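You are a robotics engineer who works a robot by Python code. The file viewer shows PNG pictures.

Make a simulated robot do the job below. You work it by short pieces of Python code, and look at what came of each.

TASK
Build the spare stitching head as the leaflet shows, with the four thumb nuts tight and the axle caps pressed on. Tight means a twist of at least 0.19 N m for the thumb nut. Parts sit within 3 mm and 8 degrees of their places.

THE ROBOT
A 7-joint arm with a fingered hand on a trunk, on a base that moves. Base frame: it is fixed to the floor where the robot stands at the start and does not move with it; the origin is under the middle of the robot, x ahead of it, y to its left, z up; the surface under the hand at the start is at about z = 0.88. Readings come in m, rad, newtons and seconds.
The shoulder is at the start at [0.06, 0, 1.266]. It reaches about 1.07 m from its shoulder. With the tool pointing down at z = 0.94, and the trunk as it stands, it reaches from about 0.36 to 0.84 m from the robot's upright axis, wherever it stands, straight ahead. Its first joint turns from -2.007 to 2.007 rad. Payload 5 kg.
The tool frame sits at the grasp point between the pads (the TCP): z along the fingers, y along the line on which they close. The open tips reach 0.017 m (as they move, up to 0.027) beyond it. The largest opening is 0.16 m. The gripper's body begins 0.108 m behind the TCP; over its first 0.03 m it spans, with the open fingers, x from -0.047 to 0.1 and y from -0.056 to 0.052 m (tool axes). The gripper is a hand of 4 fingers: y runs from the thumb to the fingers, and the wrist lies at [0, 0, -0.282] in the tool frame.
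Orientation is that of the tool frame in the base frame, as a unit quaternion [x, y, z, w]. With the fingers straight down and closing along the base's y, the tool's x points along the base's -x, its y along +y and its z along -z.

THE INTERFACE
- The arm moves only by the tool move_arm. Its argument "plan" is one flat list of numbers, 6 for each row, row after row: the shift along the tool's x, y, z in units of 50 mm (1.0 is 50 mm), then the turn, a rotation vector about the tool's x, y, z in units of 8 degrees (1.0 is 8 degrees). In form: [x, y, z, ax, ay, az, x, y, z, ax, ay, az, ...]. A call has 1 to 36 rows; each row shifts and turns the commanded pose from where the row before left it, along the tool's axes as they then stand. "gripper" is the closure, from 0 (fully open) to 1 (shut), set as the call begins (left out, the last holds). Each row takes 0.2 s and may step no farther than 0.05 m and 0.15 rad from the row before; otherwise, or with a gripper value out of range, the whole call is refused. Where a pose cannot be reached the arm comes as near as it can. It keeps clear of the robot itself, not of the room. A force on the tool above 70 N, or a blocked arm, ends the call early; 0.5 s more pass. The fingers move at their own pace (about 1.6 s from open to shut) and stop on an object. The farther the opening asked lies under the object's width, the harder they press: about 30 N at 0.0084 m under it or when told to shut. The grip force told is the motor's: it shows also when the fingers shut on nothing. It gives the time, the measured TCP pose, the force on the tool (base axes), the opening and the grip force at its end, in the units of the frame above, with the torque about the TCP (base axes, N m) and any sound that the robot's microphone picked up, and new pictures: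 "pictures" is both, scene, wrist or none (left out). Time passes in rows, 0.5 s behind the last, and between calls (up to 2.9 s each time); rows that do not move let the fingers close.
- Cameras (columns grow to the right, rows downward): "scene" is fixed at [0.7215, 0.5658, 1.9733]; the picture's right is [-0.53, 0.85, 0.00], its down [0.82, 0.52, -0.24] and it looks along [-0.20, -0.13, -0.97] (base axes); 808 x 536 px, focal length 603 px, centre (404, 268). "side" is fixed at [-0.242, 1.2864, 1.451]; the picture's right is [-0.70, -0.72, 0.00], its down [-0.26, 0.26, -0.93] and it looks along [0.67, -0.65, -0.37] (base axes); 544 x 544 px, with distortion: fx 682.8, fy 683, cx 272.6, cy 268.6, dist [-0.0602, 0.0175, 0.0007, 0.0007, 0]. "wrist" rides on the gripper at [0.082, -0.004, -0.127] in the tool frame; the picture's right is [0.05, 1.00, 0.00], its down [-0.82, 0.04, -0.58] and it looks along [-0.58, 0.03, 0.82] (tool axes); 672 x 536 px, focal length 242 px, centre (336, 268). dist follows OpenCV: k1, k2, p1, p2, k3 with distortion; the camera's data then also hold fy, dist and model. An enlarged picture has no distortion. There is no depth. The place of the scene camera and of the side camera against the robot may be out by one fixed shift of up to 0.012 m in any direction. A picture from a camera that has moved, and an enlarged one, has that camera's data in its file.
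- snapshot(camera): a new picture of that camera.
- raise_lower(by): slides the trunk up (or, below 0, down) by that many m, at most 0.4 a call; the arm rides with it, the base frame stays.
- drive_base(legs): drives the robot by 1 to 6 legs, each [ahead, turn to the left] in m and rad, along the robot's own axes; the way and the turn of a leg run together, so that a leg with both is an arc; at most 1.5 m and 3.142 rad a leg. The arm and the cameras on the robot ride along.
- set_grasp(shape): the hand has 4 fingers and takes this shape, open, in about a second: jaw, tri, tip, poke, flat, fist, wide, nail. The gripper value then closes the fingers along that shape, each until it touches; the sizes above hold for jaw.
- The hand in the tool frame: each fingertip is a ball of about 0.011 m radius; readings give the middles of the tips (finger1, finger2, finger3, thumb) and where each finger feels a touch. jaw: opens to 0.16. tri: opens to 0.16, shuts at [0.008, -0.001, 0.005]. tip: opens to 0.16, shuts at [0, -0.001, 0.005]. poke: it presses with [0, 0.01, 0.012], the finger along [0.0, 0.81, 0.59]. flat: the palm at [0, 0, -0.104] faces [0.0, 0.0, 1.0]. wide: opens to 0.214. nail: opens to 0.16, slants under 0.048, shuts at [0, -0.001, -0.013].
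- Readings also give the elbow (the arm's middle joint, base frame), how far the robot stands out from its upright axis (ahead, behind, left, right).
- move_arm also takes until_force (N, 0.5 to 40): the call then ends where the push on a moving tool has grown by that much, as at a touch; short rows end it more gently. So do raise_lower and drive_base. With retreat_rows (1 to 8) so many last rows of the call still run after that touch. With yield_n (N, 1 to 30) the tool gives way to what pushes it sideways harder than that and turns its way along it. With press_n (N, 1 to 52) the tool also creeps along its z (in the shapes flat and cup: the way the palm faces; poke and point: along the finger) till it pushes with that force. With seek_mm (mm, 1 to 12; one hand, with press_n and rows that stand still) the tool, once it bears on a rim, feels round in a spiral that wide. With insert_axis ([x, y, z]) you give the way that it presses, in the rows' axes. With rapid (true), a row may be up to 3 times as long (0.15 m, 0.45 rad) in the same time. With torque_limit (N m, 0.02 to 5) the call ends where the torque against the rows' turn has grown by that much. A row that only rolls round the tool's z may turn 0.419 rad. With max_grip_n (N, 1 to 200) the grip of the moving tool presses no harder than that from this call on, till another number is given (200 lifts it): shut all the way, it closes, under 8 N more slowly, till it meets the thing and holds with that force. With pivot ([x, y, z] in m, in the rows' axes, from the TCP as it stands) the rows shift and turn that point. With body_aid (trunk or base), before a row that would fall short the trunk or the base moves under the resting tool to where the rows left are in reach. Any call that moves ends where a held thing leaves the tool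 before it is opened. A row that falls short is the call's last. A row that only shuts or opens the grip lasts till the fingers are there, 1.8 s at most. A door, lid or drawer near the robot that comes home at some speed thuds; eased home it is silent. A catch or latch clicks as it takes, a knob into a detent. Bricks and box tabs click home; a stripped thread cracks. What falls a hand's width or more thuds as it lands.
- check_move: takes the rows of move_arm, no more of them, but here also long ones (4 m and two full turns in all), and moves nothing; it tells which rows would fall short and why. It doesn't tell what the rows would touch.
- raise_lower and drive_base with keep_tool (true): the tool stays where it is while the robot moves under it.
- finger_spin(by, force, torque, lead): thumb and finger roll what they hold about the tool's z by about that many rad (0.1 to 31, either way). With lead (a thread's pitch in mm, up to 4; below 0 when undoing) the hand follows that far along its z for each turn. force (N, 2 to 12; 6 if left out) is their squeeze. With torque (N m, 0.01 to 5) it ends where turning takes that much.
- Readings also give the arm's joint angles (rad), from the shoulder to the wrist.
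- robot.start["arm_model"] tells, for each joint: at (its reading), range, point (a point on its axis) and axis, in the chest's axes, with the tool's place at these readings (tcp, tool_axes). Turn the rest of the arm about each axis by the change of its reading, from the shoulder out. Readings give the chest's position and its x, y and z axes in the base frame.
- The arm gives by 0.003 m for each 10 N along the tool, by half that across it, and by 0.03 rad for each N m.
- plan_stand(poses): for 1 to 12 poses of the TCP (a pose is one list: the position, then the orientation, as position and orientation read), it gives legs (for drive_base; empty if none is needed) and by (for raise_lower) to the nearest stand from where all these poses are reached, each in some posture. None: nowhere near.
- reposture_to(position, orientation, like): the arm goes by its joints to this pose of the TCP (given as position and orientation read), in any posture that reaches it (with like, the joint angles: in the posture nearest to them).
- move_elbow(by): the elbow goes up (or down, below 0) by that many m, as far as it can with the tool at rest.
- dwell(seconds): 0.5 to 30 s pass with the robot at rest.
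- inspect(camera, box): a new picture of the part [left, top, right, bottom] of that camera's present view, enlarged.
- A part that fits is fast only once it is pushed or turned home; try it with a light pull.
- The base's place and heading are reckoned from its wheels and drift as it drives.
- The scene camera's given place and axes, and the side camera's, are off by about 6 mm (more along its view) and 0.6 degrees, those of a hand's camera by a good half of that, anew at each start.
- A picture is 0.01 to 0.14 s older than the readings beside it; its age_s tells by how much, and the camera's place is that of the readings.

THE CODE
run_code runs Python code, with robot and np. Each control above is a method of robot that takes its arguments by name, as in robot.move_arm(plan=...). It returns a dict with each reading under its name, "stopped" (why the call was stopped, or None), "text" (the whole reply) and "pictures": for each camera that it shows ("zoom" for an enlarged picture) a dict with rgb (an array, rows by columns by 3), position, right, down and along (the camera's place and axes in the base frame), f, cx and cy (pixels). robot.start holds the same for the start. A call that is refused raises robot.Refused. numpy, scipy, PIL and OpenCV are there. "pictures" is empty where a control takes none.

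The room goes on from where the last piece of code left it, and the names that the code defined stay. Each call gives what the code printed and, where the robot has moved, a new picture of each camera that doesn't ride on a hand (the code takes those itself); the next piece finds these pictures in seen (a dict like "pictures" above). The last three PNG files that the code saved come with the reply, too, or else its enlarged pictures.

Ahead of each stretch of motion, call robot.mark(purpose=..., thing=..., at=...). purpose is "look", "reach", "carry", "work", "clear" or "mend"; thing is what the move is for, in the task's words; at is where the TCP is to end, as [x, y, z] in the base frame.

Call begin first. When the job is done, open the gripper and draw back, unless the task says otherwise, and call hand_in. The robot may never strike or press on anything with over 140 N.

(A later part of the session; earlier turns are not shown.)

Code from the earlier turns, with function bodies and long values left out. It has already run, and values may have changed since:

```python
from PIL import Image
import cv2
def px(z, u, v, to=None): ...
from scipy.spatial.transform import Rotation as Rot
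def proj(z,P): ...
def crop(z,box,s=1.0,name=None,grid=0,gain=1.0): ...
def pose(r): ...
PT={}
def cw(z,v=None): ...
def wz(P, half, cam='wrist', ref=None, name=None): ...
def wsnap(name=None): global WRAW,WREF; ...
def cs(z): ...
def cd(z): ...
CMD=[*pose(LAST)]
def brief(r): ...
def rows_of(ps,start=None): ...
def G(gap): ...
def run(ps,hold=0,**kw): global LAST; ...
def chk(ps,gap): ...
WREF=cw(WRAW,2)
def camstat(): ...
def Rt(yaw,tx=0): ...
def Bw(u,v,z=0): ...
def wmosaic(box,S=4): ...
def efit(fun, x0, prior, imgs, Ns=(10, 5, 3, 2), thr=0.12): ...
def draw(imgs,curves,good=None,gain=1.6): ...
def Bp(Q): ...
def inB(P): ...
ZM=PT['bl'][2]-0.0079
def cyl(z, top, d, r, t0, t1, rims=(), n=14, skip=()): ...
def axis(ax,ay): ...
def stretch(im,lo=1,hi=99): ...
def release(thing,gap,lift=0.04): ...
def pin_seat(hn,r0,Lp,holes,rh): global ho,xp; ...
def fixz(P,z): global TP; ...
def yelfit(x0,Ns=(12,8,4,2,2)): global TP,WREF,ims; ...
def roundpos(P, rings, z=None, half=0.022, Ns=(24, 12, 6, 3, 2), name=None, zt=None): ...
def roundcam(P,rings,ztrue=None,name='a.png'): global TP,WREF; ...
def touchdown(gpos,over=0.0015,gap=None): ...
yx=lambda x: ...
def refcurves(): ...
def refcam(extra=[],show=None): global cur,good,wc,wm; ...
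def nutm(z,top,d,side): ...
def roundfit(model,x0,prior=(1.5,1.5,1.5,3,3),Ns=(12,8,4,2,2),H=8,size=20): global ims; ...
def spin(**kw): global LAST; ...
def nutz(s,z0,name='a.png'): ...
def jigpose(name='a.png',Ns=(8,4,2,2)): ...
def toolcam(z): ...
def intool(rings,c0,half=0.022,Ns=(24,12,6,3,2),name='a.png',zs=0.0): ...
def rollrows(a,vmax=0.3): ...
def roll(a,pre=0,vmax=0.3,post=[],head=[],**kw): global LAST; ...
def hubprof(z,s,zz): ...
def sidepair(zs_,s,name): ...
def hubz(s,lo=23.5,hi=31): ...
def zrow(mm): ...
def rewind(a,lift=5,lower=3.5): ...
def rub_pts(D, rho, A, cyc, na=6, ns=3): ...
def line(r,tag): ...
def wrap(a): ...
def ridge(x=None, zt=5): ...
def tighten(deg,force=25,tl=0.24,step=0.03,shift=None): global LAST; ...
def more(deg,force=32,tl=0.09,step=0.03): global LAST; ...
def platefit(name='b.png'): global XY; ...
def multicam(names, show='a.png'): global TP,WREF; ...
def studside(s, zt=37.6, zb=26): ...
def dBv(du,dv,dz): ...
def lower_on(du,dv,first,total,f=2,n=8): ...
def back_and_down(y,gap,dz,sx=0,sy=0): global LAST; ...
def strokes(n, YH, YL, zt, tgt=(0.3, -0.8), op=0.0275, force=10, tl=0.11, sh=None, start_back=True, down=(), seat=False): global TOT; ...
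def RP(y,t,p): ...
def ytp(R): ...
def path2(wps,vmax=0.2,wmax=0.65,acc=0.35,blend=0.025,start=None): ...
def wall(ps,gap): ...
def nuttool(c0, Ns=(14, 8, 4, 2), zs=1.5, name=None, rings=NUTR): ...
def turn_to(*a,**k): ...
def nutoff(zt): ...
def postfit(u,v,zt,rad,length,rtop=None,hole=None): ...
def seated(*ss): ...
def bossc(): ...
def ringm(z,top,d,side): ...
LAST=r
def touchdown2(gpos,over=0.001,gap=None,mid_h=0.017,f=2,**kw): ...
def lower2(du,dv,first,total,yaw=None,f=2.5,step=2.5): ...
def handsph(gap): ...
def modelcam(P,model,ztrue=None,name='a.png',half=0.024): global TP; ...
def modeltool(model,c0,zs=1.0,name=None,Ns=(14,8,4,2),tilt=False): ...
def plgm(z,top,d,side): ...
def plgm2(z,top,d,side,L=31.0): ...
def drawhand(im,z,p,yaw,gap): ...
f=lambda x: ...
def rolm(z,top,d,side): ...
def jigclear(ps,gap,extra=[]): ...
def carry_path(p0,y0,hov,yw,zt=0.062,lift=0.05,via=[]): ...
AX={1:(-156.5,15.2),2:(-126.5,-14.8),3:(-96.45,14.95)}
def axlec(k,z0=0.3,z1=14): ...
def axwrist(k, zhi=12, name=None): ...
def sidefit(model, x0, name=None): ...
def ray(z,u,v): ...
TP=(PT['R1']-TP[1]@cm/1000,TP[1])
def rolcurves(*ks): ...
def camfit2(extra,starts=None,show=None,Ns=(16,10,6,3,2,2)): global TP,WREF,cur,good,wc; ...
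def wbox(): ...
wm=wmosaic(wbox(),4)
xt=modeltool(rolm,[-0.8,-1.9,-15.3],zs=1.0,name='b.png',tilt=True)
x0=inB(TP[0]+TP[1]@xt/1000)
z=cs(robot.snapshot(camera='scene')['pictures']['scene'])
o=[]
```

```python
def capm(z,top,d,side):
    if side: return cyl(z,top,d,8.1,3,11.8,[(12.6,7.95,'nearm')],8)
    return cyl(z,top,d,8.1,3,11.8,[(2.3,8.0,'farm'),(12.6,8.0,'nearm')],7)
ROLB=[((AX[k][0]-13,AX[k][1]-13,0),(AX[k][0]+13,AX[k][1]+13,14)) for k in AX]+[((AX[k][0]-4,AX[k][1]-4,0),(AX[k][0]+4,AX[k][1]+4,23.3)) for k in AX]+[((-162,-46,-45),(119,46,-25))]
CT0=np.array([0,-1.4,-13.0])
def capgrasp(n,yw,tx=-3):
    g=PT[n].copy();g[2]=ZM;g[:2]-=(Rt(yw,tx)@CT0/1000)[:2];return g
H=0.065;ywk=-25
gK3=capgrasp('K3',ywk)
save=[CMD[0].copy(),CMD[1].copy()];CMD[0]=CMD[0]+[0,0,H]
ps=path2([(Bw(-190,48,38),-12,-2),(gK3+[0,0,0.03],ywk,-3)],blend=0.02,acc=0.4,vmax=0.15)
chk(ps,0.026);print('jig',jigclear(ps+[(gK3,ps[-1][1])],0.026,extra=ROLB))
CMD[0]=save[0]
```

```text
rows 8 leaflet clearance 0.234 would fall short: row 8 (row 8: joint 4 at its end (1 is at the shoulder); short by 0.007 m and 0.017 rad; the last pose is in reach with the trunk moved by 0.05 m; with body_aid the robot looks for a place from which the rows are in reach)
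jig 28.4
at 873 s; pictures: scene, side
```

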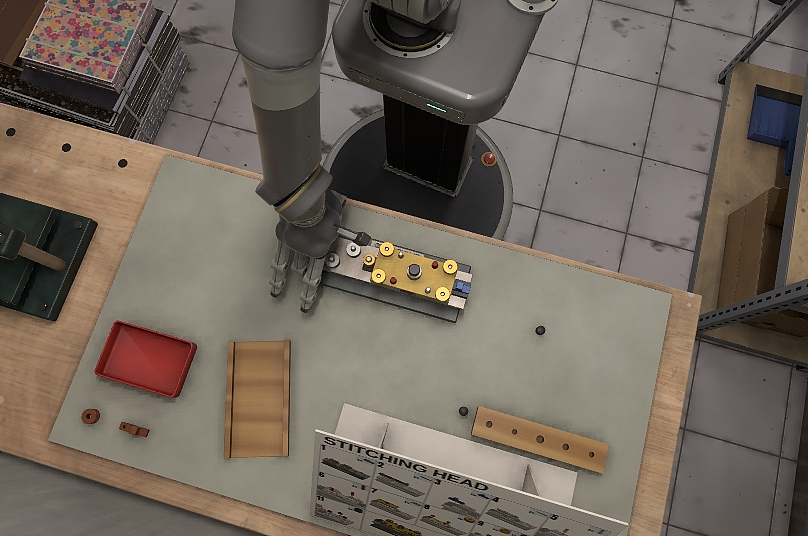

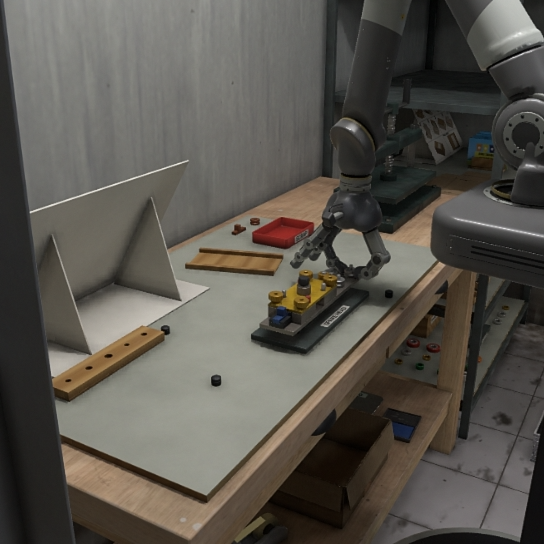

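```python
for H,ywk in[(0.085,-25),(0.10,-25),(0.085,-45),(0.10,-45)]:
    gK3=capgrasp('K3',ywk)
    CMD[0]=save[0]+[0,0,H]
    ps=path2([(Bw(-185,45,38),ywk/2,-2),(gK3+[0,0,0.03],ywk,-3)],blend=0.02,acc=0.4,vmax=0.15)
    print(H,ywk);chk(ps,0.026)
    for hh in(0.04,0.05,0.06): print(hh,robot.check_move(plan=rows_of(ps+[(gK3+[0,0,hh],ps[-1][1])]))['text'][:30])
    print('jig',jigclear(ps+[(gK3,ps[-1][1])],0.026,extra=ROLB))
CMD[0]=save[0].copy()
```

```text
0.085 -25
rows 8 leaflet clearance 0.227 every row is in reach
0.04 every row is in reach
fingerti
0.05 would fall short: row 9 (row 9
0.06 would fall short: row 9 (row 9
jig 26.6
0.1 -25
rows 9 leaflet clearance 0.221 every row is in reach
0.04 every row is in reach
fingerti
0.05 every row is in reach
fingerti
0.06 every row is in reach
fingerti
jig 25.8
0.085 -45
rows 10 leaflet clearance 0.227 every row is in reach
0.04 every row is in reach
fingerti
0.05 every row is in reach
fingerti
0.06 would fall short: row 11 (row 
jig 31.3
0.1 -45
rows 11 leaflet clearance 0.221 every row is in reach
0.04 every row is in reach
fingerti
0.05 every row is in reach
fingerti
0.06 every row is in reach
fingerti
jig 30.9
at 873 s; pictures: scene, side
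```

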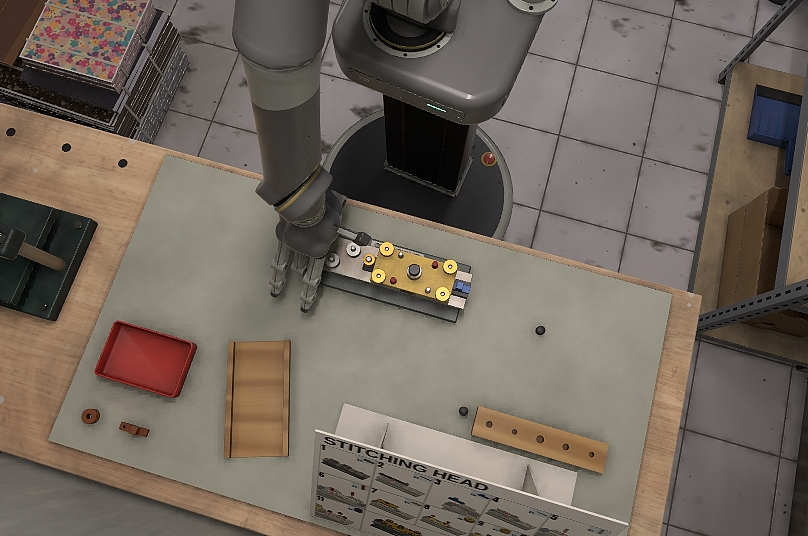

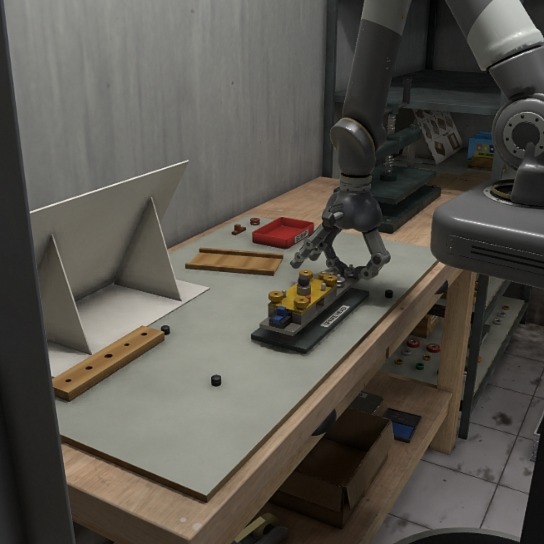

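```python
H=0.095;ywk=-25;gK3=capgrasp('K3',ywk)
robot.mark(purpose='clear',thing='third grey roller',at=[float(x) for x in CMD[0]+[0,0,H]])
r=run([],hold=1,gripper=G(0.036),max_grip_n=10)
print(r['finger_gap'])
if r['finger_gap']>0.033:
    r=robot.raise_lower(by=H);LAST=r;CMD[0]=CMD[0]+[0,0,H];brief(r);print(r['stopped'])
    ps=path2([(Bw(-185,45,38),ywk/2,-2),(gK3+[0,0,0.03],ywk,-3)],blend=0.02,acc=0.4,vmax=0.15)
    t=robot.check_move(plan=rows_of(ps))['text'].split('\n')[0];print(t)
    if t.startswith('every'):
        robot.mark(purpose='reach',thing='first axle cap',at=[float(x) for x in gK3])
        r=run(ps,gripper=G(0.027))
        modelcam(PT['K3'],capm,half=0.02)
```

```text
t 874.6 pos [0.5439 0.2798 0.9314] yaw 5.43 tilt [10.  8.] F [0.4, -0.6, 1.8] T [0.02, -0.02, 0.0] gap 0.0366 grip 0.0 | read-cmd mm [ 0.2 -1.3 -1. ] 
  tips [-0.0008, 0.0273, -0.012] [-0.0009, -0.031, -0.0142] q [0.04, 0.494, -0.042, 2.44, 0.079, 0.234, -0.225] chest z 1.268 ['mean force: [-0.12, 0.14, 1.06]', 'touch: [-, [-0.0053, 0.0218, -0.0003], -, -]', "joints allow a turn about the tool's z of: [4.538, -3.84]"]
0.0366
t 876.4 pos [0.5428 0.2808 1.0268] yaw 5.43 tilt [10.  8.] F [0.9, -0.1, -0.6] T [0.0, -0.01, -0.02] gap 0.0361 grip 0.1 | read-cmd mm [-0.9 -0.3 -0.6] 
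  tips [0.0007, 0.0286, -0.0111] [-0.0009, -0.031, -0.0142] q [0.031, 0.496, -0.049, 2.44, 0.094, 0.234, -0.239] chest z 1.3632 []
None
every row is in reach
t 878.7 pos [0.4813 0.2301 0.9196] yaw -25.91 tilt [ 56. -17.] F [0.1, -0.4, 0.3] T [-0.03, -0.01, 0.01] gap 0.0270 grip 0.0 | read-cmd mm [ 0.4 -0.2 -1.3] 
  tips [-0.0001, 0.0242, -0.0124] [0.0001, -0.0254, -0.0138] q [0.346, 0.845, 0.108, 2.534, 0.394, -0.354, 0.108] chest z 1.3632 ["joints allow a turn about the tool's z of: [3.84, -5.585]"]
inl 0.50 tcp [0.481  0.2303 0.9188] true-read [-0.3  0.2 -0.8] true-cmd [ 0.2  0.  -2.1] part in tool [-0.25 -3.04 14.69]
at 879 s; pictures: scene, side, a.png
```

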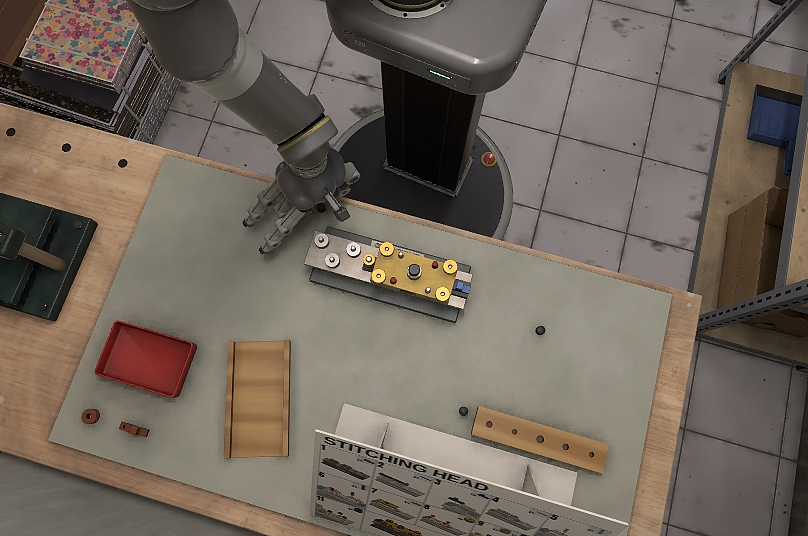

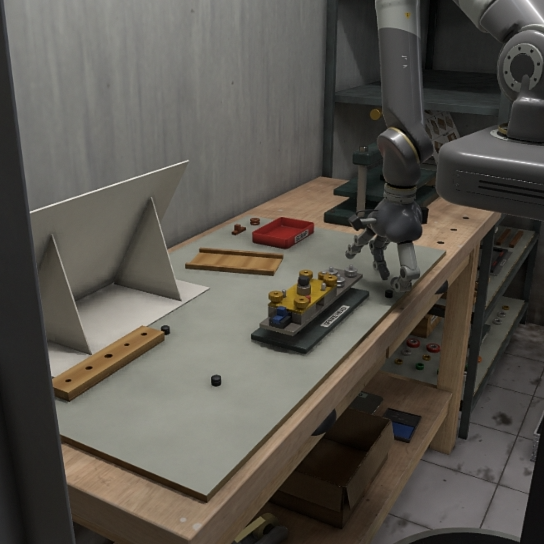

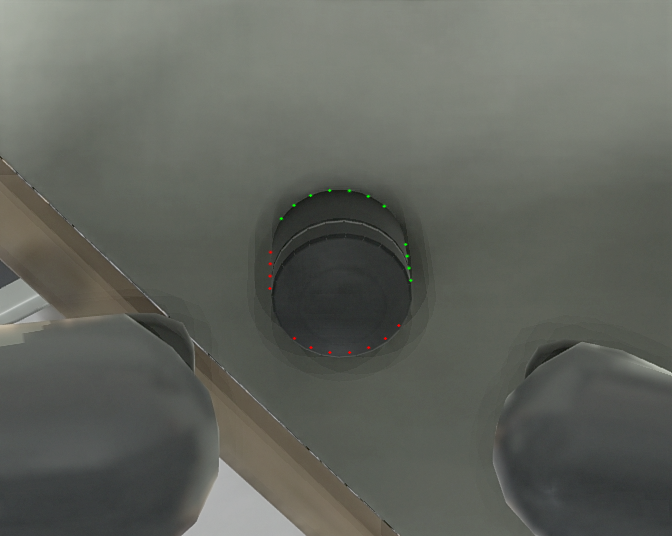

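```python
P=PT['K3'].copy();P[2]=ZM+0.0128
zc=cw(wz(P-[0,0,0.005],0.012));Image.fromarray(stretch(zc['rgb'])).save('b.png')
def capgen(z,top,d,r,tf): return cyl(z,top,d,r,3,11.8,[(tf,r-0.05,'far'),(12.6,r-0.05,'nearm')],7)
f=lambda x:[(0,c) for c in capgen(zc,P+[x[0]/1000,x[1]/1000,0],axis(0,0),x[2],x[3])]
c=TP[0]-pose(LAST)[0]
x,sd,g=efit(f,[-c[0]*1000,-c[1]*1000,8.0,1.8],[2,2,0.3,1],{0:zc},Ns=(10,5,3,2),thr=0.04);print(x,sd,g.mean())
Image.fromarray(draw({0:zc},f(x),g)[0]).save('a.png')
z=cd(wz(PT['K2']-[0,0,0.006],0.005,'side'));c=proj(z,PT['K2']-[0,0,0.006]);zz=crop(z,[c[0]-50,c[1]-50,c[0]+50,c[1]+50],7);im=(255*(zz['rgb']/255.)**0.45).astype(np.uint8);Image.fromarray(im).save('c.png')
print(zz['f']/((PT['K2']-z['position'])@z['along'])/1000,'px/mm', (PT['K2']-z['position'])/np.linalg.norm(PT['K2']-z['position']))
```

```text
[-0.5105 -1.3979  7.9933  1.3733] [0.0802 0.1063 0.0853 0.3565] 0.8958333333333334
27.079699370958494 px/mm [ 0.6613 -0.5497 -0.5104]
at 879 s; pictures: b.png, a.png, c.png
```

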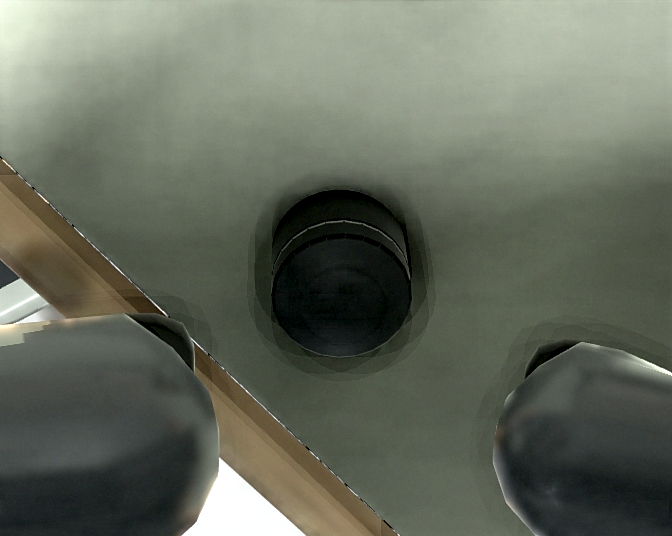

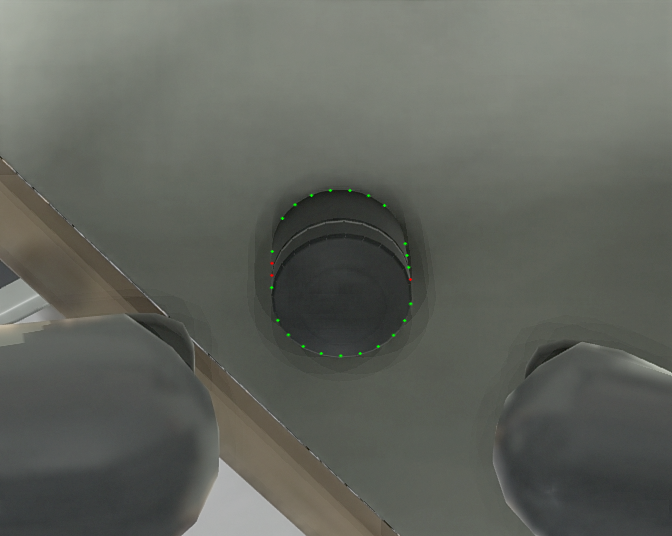

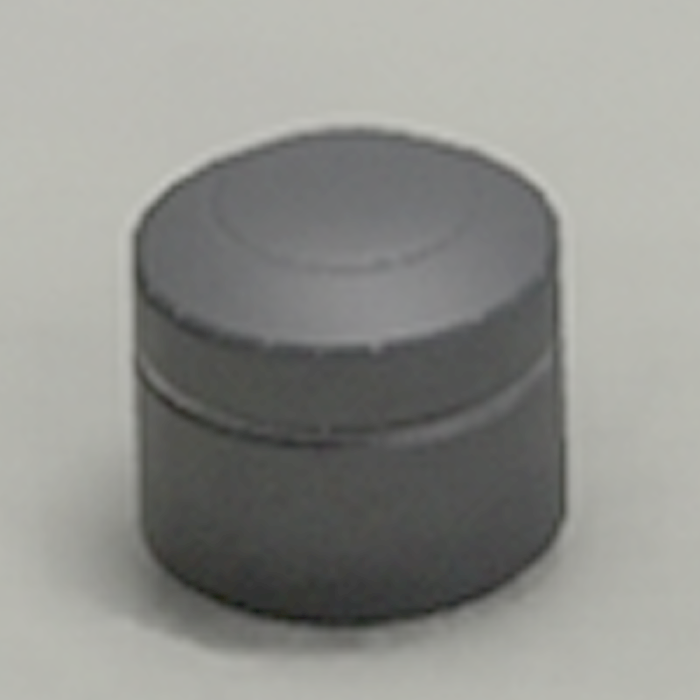

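```python
def capm(z,top,d,side):
    if side: return cyl(z,top,d,8.0,1.5,12,[(12.6,7.9,'nearm')],8)
    return cyl(z,top,d,8.0,3,11.8,[(1.35,7.95,'farm'),(12.6,7.95,'nearm')],7)
for n in('K1','K2','K3'): PT[n][2]=ZM+0.0128
modelcam(PT['K3'],capm,half=0.02,name=None)
c0=TP[1].T@(PT['K3']-TP[0])*1000
c=modeltool(capm,c0,zs=1.5,name='b.png');cm=0.5*(c+c0)
TP=(PT['K3']-TP[1]@cm/1000,TP[1])
r=touchdown2(gK3,over=0.004,f=2.5,mid_h=0.019)
xt=modeltool(capm,[0,-1.4,-13.5],zs=0.7,name='a.png')
```

```text
inl 0.88 tcp [0.4809 0.2304 0.9188] true-read [-0.4  0.3 -0.8] true-cmd [ 0.1  0.1 -2.1] part in tool [-0.28 -2.97 14.98]
in tool [-0.59 -2.96 15.54] tilt [-0.  0.] inl 0.83
t 881.3 pos [0.4813 0.2307 0.8914] yaw -25.92 tilt [ 53. -17.] F [-0.7, 0.1, 2.2] T [-0.01, 0.06, 0.0] gap 0.0266 grip 0.1 | read-cmd mm [0.4 0.4 4.5] 
  tips [-0.0001, 0.0242, -0.0124] [0.0001, -0.0254, -0.0138] q [0.354, 0.941, 0.112, 2.491, 0.393, -0.412, 0.129] chest z 1.3632 ['touch: [-, -, -, [0.0002, -0.0265, -0.002]]', "joints allow a turn about the tool's z of: [3.84, -5.585]", "stopped in row 10: the force on the tool changed by as much as was asked; the commanded pose now lies on the row's line, as far along as the tool got"]
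STOPPED: stopped in row 10: the force on the tool changed by as much as was asked; the commanded pose now lies on the row's line, as far along as the tool got
in tool [ -0.51  -1.49 -12.73] tilt [-0. -0.] inl 0.90
at 881 s; pictures: scene, side, b.png, a.png
```

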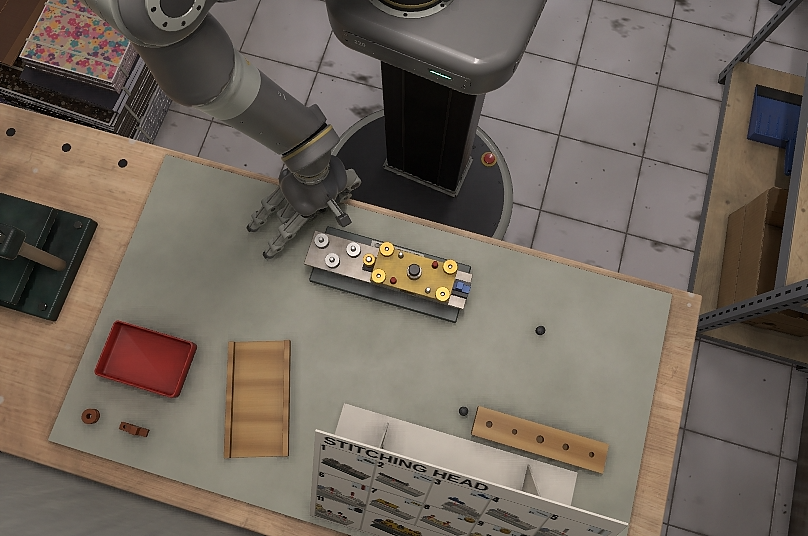

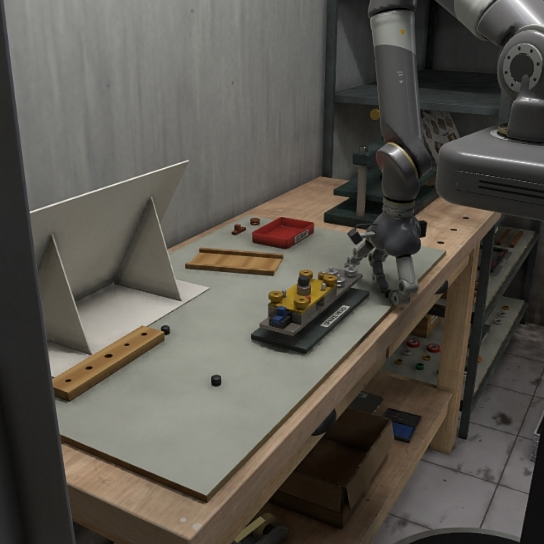

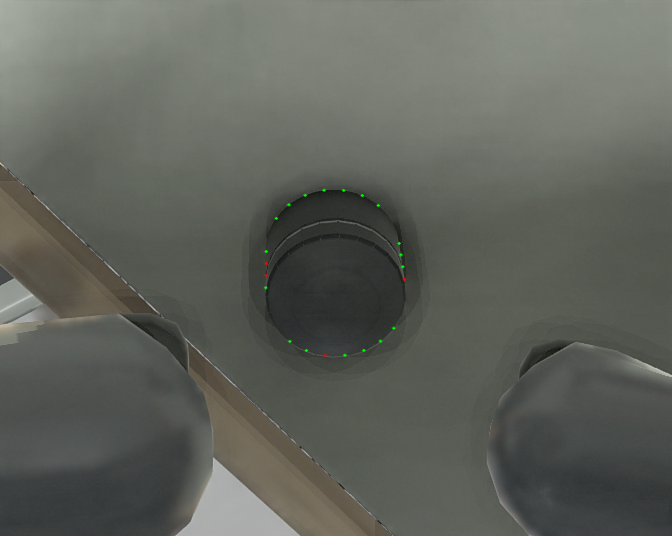

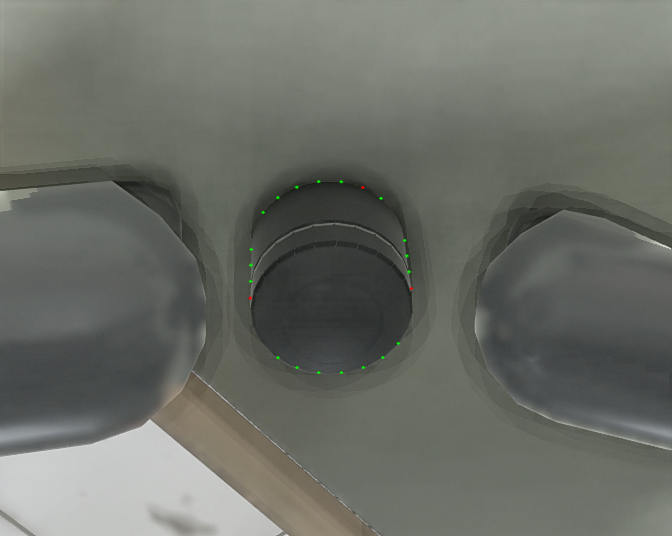

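```python
r=run([],hold=1,gripper=G(0.007),max_grip_n=8)
if r['gripper_force']<4: r=run([],hold=1,gripper=G(0.007),max_grip_n=8)
xt=modeltool(capm,[-0.5,-1.4,-12.7],zs=0.7,name='a.png',tilt=True)
```

```text
t 882.8 pos [0.4807 0.232  0.8912] yaw -25.92 tilt [ 57. -19.] F [1.5, -0.7, 1.5] T [-0.07, -0.09, -0.02] gap 0.0123 grip 7.9 | read-cmd mm [-0.6  1.3 -0.2] 
  tips [0.0009, 0.0156, -0.0113] [0.0005, -0.0193, -0.0152] q [0.354, 0.942, 0.112, 2.491, 0.393, -0.417, 0.131] chest z 1.3632 ['mean force: [-0.33, 0.39, 1.39]', 'touch: [[0.031, 0.109, 0.0053], [-0.0003, 0.0066, -0.0127], [-0.0296, 0.1106, 0.0051], [0.0002, -0.0088, -0.0129]]', "joints allow a turn about the tool's z of: [3.84, -5.585]"]
in tool [ -1.09  -1.29 -12.93] tilt [0.2 1.4] inl 0.74
at 883 s; pictures: scene, side, a.png
```

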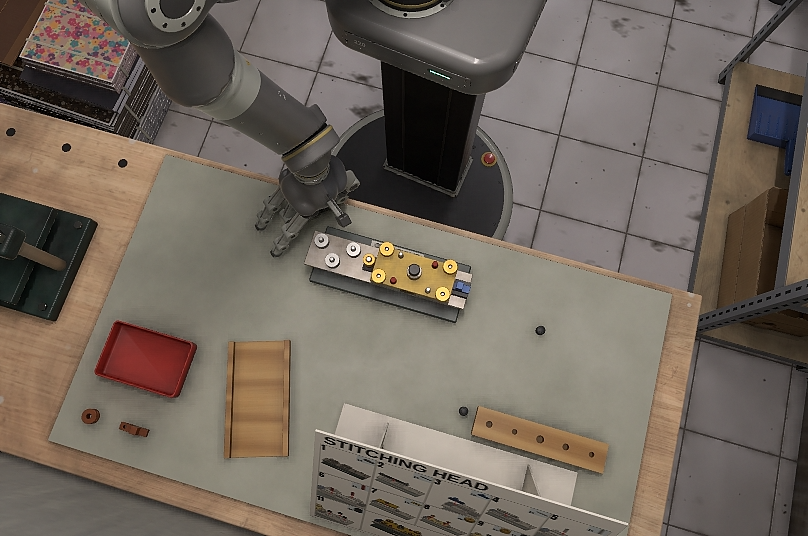

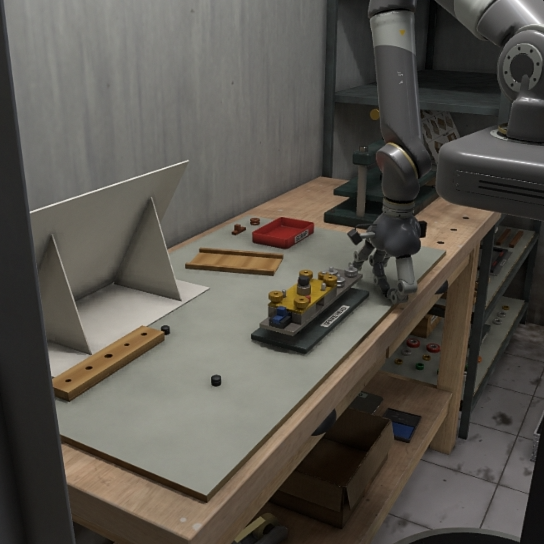

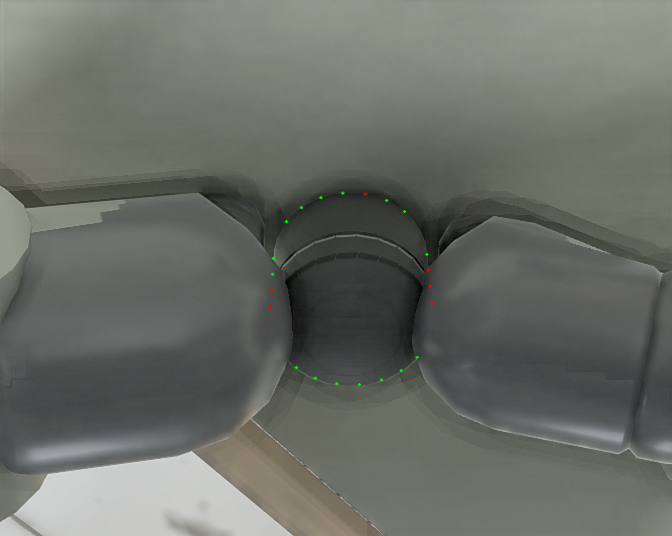

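```python
def carry2(p0,o0,wps,lift=0.045):
    R0=RP(*o0);head=[(p0+[0,0,h/1000],R0) for h in(2.5,8,16)]
    return head+path2([(p0+[0,0,lift],*o0)]+wps,vmax=0.15,wmax=0.7,blend=0.015,start=head[-1],acc=0.4)
p0=CMD[0].copy();o0=ytp(CMD[1]);yw=10.0
tgt=Bw(*AX[1],0)-np.r_[(Rt(yw,-3)@xt/1000)[:2],0]
hov=tgt+[0,0,0.033]
ps=carry2(p0,o0,[(Bw(-176,55,42),-10,-3),(hov+[0,0,0.008],yw,-3),(hov,yw,-3)])
chk(ps,0.014);print('jig',jigclear(ps,0.014,extra=ROLB))
robot.mark(purpose='carry',thing='first axle cap',at=[float(x) for x in tgt+[0,0,0.015]])
r=run(ps)
def jigcam(extra,show=None):
    global wm
    wsnap();camstat();wm=wmosaic(wbox(),4);camfit2(extra,show=show)
jigcam(seated('nr','fr')+rolcurves(2,3),show='a.png')
xt=modeltool(capm,xt,zs=1.0,name='b.png',tilt=True)
x0=inB(TP[0]+TP[1]@xt/1000);print('cap top in B',x0.round(2),'vs axle',AX[1])
sidefit(capm,x0,name='c.png')
```

```text
rows 12 leaflet clearance 0.235 every row is in reach
jig 14.0
t 885.6 pos [0.5434 0.2802 0.965 ] yaw 9.35 tilt [62. 18.] F [-0.9, 0.1, 0.3] T [0.02, 0.03, 0.01] gap 0.0122 grip 7.6 | read-cmd mm [ 0.8 -0.5 -0.6] 
  tips [0.0009, 0.0156, -0.0113] [0.0005, -0.0193, -0.0152] q [0.112, 0.681, 0.028, 2.44, 0.133, -0.047, -0.225] chest z 1.3638 ['touch: [-, [-0.0002, 0.0079, -0.0132], -, [-0.0001, -0.0089, -0.0128]]', "joints allow a turn about the tool's z of: [4.538, -5.411]"]
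[221, 208, 158, 223, 205, 168, 163]
cam [ 0.97 -0.7   1.6  -4.34 -0.42  0.85] sd [0.3  0.26 0.1  1.66 1.59 1.44] inl 221/1014
true tcp B [-157.3    13.03   30.58] yaw 9.40 tx -3.51 pitch 0.58 true-read [-0.3 -1.1 -1.9]
in tool [ -0.81  -1.31 -13.37] tilt [0.4 1.6] inl 0.88
cap top in B [-158.02   15.24   43.84] vs axle (-156.5, 15.2)
side only: right 0.48 up 1.76 inl 0.80 right dir in B [-0.5   0.87  0.  ]
at 886 s; pictures: scene, side, a.png, b.png, c.png
```

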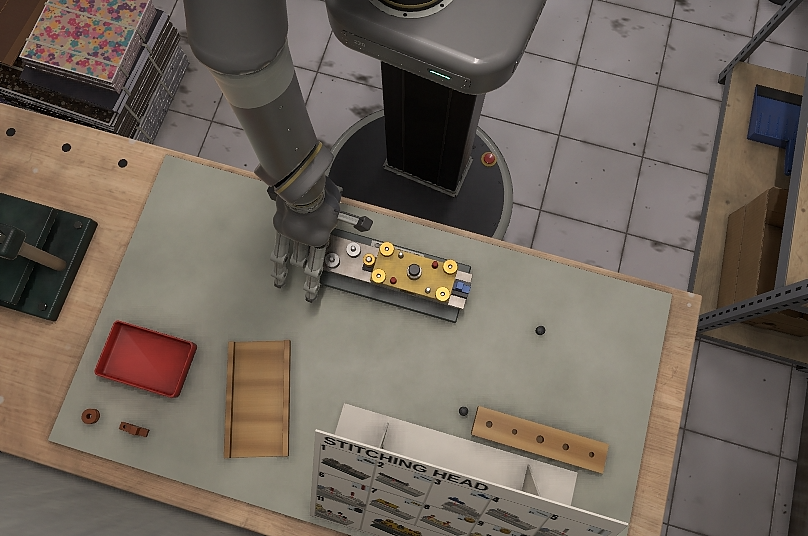

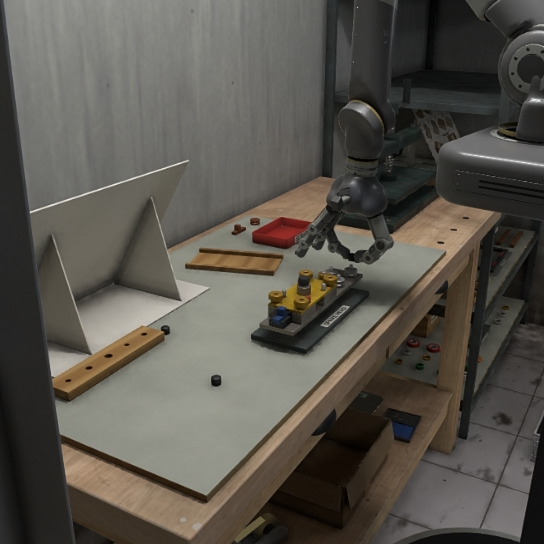

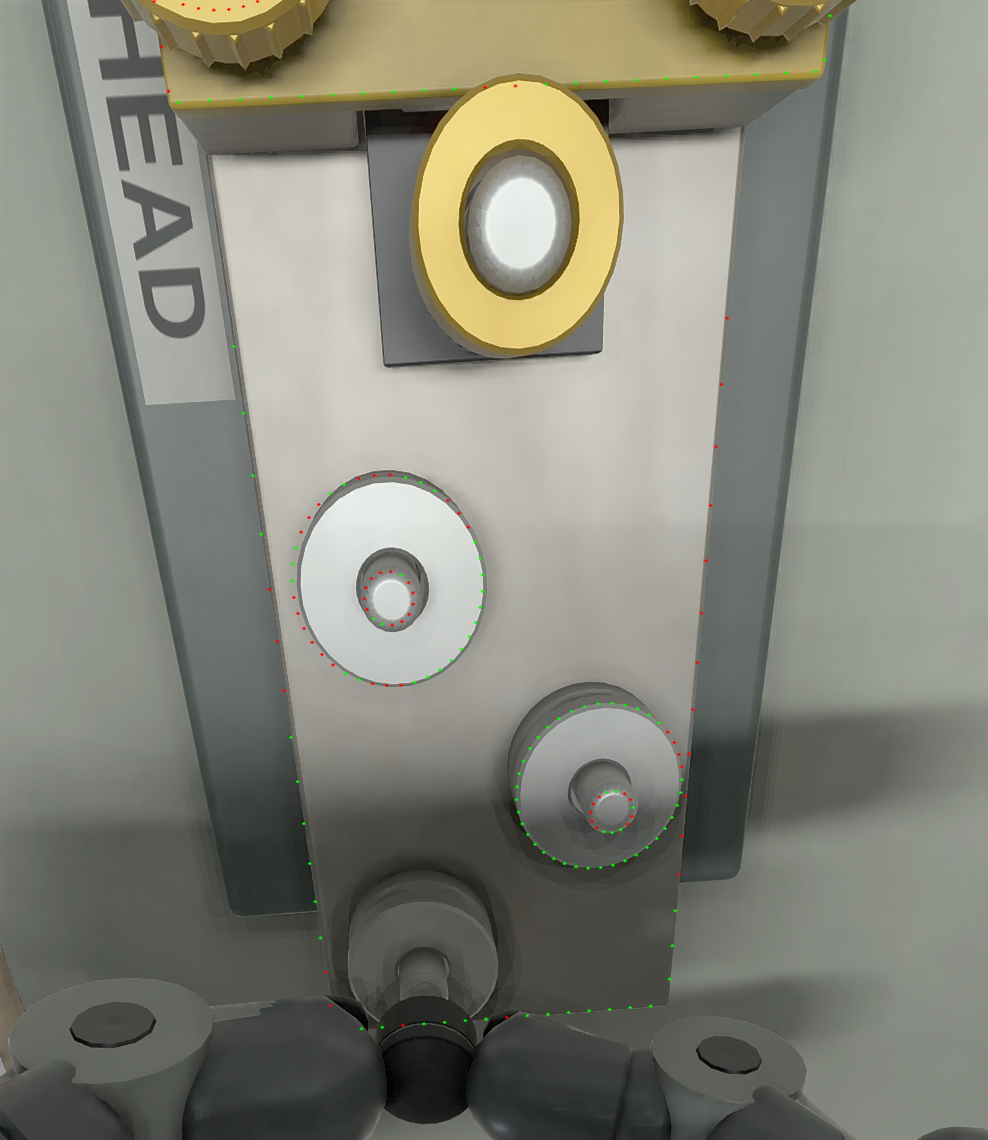

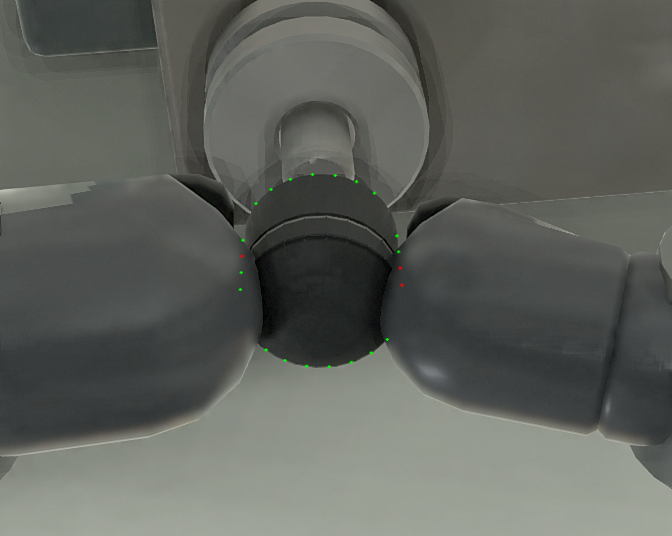

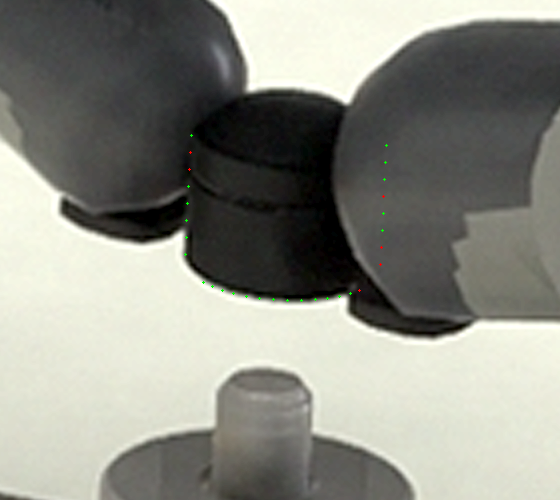

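```python
def axm(z,top,d,side):
    if side: return cyl(z,top,d,4.0,1.5,7,[(0.1,3.1,'farm')],8)
    return cyl(z,top,d,4.0,4,8.5,[(9.2,4.0,'nearm')],8)
def capm2(z,top,d,side):
    if side: return cyl(z,top,d,8.0,2,12,[(12.6,7.9,'nearm'),(1.0,7.8,'farm')],8)
    return cyl(z,top,d,8.0,8,12,[(1.35,7.95,'farm'),(12.6,7.95,'near'),(4.8,8.0,'nearm')],5)
def relfit(k,x0,name='a.png',rol=True):
    P=Bp(x0[:3])-[0,0,0.014]
    ims={0:cw(wz(P,0.022),'now'),1:cd(wz(P,0.012,'side'))}
    # side camera: picture shift from the axle's top
    A=Bw(*AX[k],23.2);fa=lambda s:[(1,c+s) for c in axm(ims[1],A,axis(0,0),1)]
    res=[efit(fa,[dx,dy],[3,3],{1:ims[1]},Ns=(5,3,2,2),thr=0.04) for dx in(-2,0,2) for dy in(-3,0,3)];s,_,ga=max(res,key=lambda t:t[2].mean())
    # wrist camera: sideways shift from the axle's flanks
    fw=lambda s:[(0,c+[s[0],0]) for c in axm(ims[0],A,axis(0,0),0)[:2]]
    res=[efit(fw,[dx],[5],{0:ims[0]},Ns=(6,4,2,2),thr=0.02) for dx in(-4,0,4)];sw,_,gw=max(res,key=lambda t:t[2].mean())
    print('side shift px',s.round(2),'inl %.2f'%ga.mean(),'| wrist shift px',sw.round(2),'inl %.2f'%gw.mean())
    sh={0:np.array([sw[0],0]),1:s}
    f=lambda x:[(j,c+sh[j]) for j in(0,1) for c in capm2(ims[j],Bp(x[:3]),axis(x[3],x[4]),j)]
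    res=[efit(f,np.r_[x0[:3]+[0,0,dz],0,0],(1.5,1.5,1.5,3,3),ims,Ns=(8,5,3,2,2),thr=0.04) for dz in(0,1,2)];x,sd,g=max(res,key=lambda t:t[2].mean())
    bot=inB(Bp(x[:3])+axis(x[3],x[4])*0.0128)
    print('CAP top',x.round(2),sd.round(2),'inl %.2f'%g.mean(),'| bottom - axle top',(bot-np.r_[AX[k],23.2]).round(2))
    o=[];cu=f(x)+fa(s)+fw(sw);gg=np.r_[g,ga,gw]
    for j,z in ims.items():
        c=proj(z,P);h=19/1000*z['f']/((P-z['position'])@z['along'])
        zz=crop(z,[c[0]-h,c[1]-h,c[0]+h,c[1]+h],300/h);im=(255*(zz['rgb']/255.)**0.5).astype(np.uint8);i=0
        for kk,uv in cu:
            if kk==j:
                for m,q in enumerate(uv):
                    q=px(z,*q,zz);cv2.circle(im,(int(q[0]),int(q[1])),1,(0,255,0) if gg[i+m] else (255,0,0),-1)
            i+=len(uv)
        o.append(im[:580,:580])
    Image.fromarray(np.hstack(o)).save(name);return x,bot-np.r_[AX[k],23.2]
xr,dr=relfit(1,x0)
```

```text
side shift px [ 0.78 -0.24] inl 1.00 | wrist shift px [5.73] inl 0.75
CAP top [-156.54   15.74   46.31   -3.36   -1.93] [0.33 0.26 0.28 1.68 1.64] inl 0.62 | bottom - axle top [-0.79  0.1  10.34]
at 886 s; pictures: a.png
```

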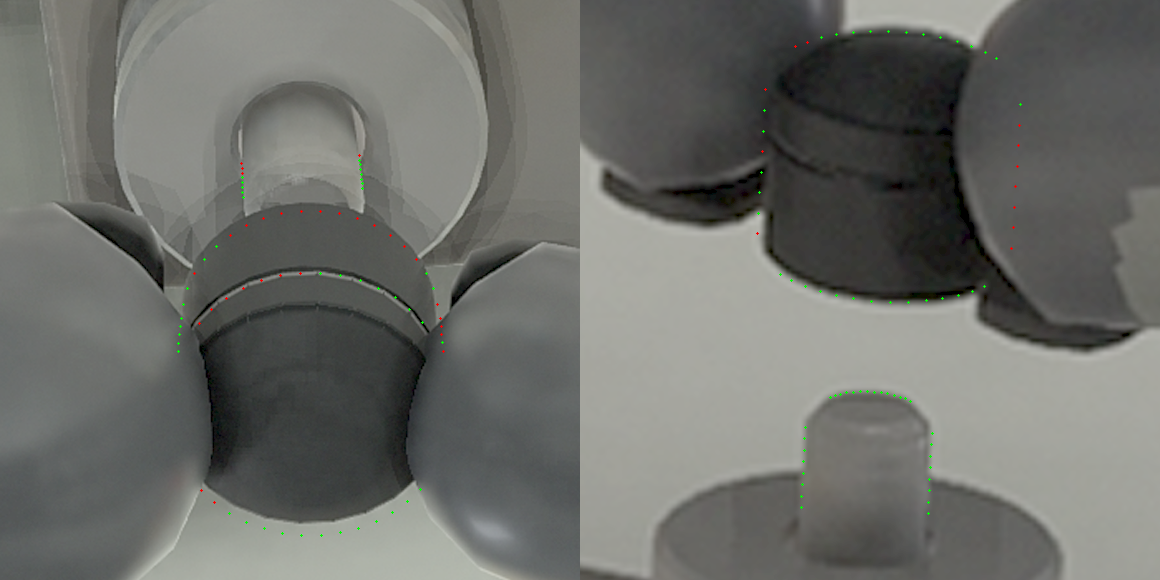

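```python
p0=CMD[0].copy();R=CMD[1].copy()
ps=[(p0+dBv(1.1*s,-0.35*s,-7.0*h),R) for s,h in((0.6,0.3),(1,0.7),(1,1))]
r=run(ps)
jigcam(seated('nr','fr')+rolcurves(2,3))
xt=modeltool(capm,xt,zs=1.0,tilt=True)
x0=inB(TP[0]+TP[1]@xt/1000);print('cap top in B',x0.round(2),'vs axle',AX[1])
def twoview(k,x0,name='a.png',half=16,dz=13):
    P=Bp(x0[:3])-[0,0,dz/1000];o=[]
    for z in(cw(wz(P,0.022),'now'),cd(wz(P,0.012,'side'))):
        c=proj(z,P);h=half/1000*z['f']/((P-z['position'])@z['along'])
        zz=crop(z,[c[0]-h,c[1]-h,c[0]+h,c[1]+h],330/h);im=(255*(zz['rgb']/255.)**0.5).astype(np.uint8)
        for uv in cyl(z,Bw(*AX[k],23.2),axis(0,0),4.0,-14,9,[(0,3.1,'all')],16)+cyl(z,Bw(*AX[k],23.2),axis(0,0),8.0,-14,0,[],10):
            for q in uv: q=px(z,*q,zz);cv2.circle(im,(int(q[0]),int(q[1])),1,(0,255,255),-1)
        o.append(im[:640,:640])
    Image.fromarray(np.hstack(o)).save(name)
sidefit(capm2,x0,name='c.png');twoview(1,x0)
```

```text
t 886.4 pos [0.5432 0.2812 0.9605] yaw 9.18 tilt [61. 16.] F [-0.6, -0.7, 0.7] T [0.01, 0.0, -0.02] gap 0.0122 grip 7.7 | read-cmd mm [ 0.6 -0.7  1.9] 
  tips [0.0009, 0.0156, -0.0113] [0.0005, -0.0193, -0.0152] q [0.112, 0.702, 0.031, 2.431, 0.138, -0.063, -0.22] chest z 1.3638 ['touch: [-, [0.0001, 0.0072, -0.013], -, [-0.0004, -0.0092, -0.0133]]', "joints allow a turn about the tool's z of: [4.538, -5.411]"]
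[213, 180, 165, 207, 169, 215, 217]
cam [ 0.28 -1.38  2.44 -1.   -1.16 -2.3 ] sd [0.28 0.27 0.11 1.89 1.57 1.34] inl 216/1014
true tcp B [-155.7    11.69   25.51] yaw 9.20 tx -3.84 pitch 0.45 true-read [ 0.8 -0.2 -2.4]
in tool [ -0.68  -1.36 -13.44] tilt [-0.2  2.1] inl 0.86
cap top in B [-156.24   14.02   38.83] vs axle (-156.5, 15.2)
side only: right 0.61 up 1.01 inl 0.66 right dir in B [-0.5   0.87  0.  ]
at 886 s; pictures: scene, side, c.png, a.png
```

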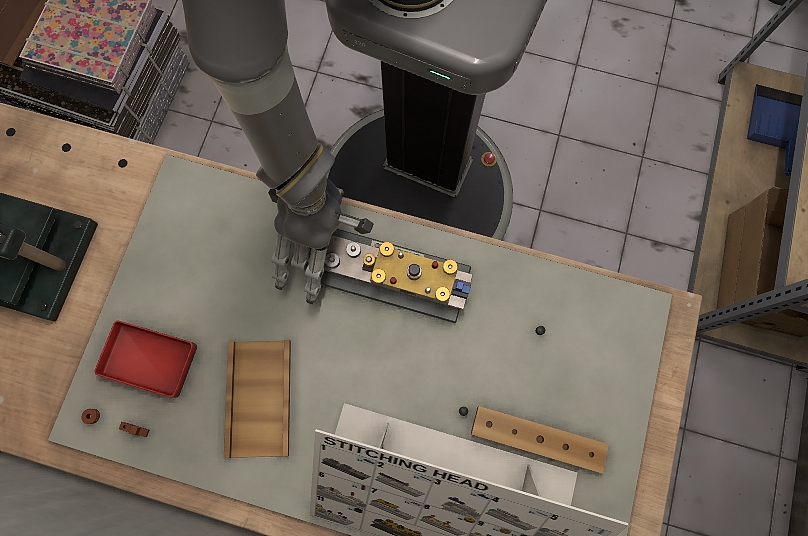

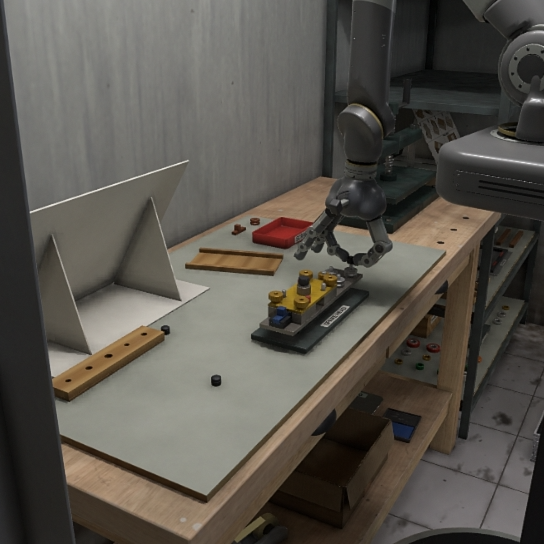

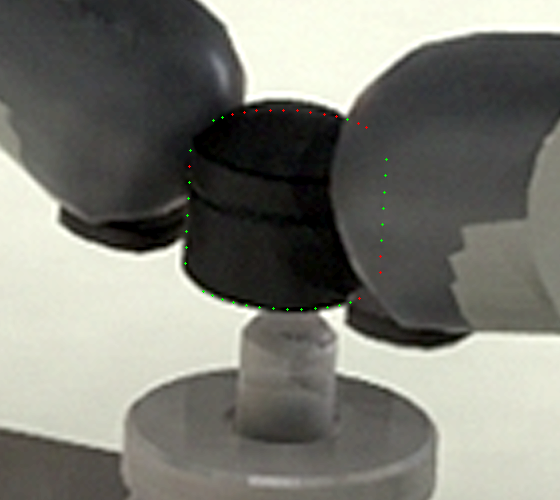

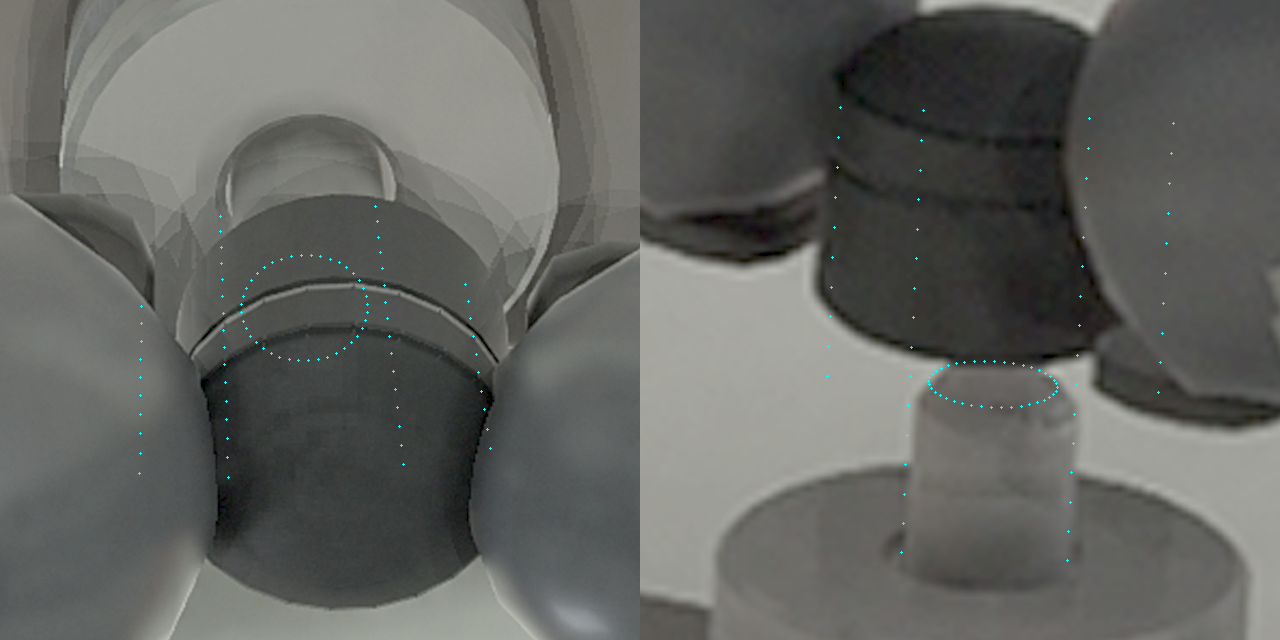

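```python
p0=CMD[0].copy();R=CMD[1].copy()
ps=[(p0+dBv(-0.2*s,1.1*s,-2.3*h),R) for s,h in((1,0.5),(1,1))]
r=run(ps)
jigcam(seated('nr','fr')+rolcurves(2,3))
xt=modeltool(capm,xt,zs=1.0,tilt=True)
x0=inB(TP[0]+TP[1]@xt/1000);print('cap top in B',x0.round(2),'vs axle',AX[1])
twoview(1,x0,dz=12)
```

```text
t 887.1 pos [0.5418 0.2798 0.9575] yaw 9.18 tilt [61. 16.] F [0.0, 0.8, 0.7] T [-0.01, -0.02, 0.0] gap 0.0122 grip 7.9 | read-cmd mm [ 0.2 -1.6  1.2] 
  tips [0.0009, 0.0156, -0.0113] [0.0005, -0.0193, -0.0152] q [0.113, 0.709, 0.033, 2.435, 0.14, -0.073, -0.216] chest z 1.3623 ['touch: [-, [0.0004, 0.007, -0.0127], -, [0.0005, -0.0099, -0.0132]]', "joints allow a turn about the tool's z of: [4.538, -5.411]"]
[207, 202, 87, 208, 207, 207, 138]
cam [ 0.25 -2.19  1.93 -1.03  1.8   0.82] sd [0.27 0.27 0.1  1.93 1.55 1.37] inl 207/1014
true tcp B [-155.56   13.6    22.58] yaw 9.30 tx -3.52 pitch 0.40 true-read [ 0.3  0.8 -2.4]
in tool [ -0.76  -1.35 -13.41] tilt [0.2 2.1] inl 0.83
cap top in B [-156.18   15.85   35.87] vs axle (-156.5, 15.2)
at 887 s; pictures: scene, side, a.png
```

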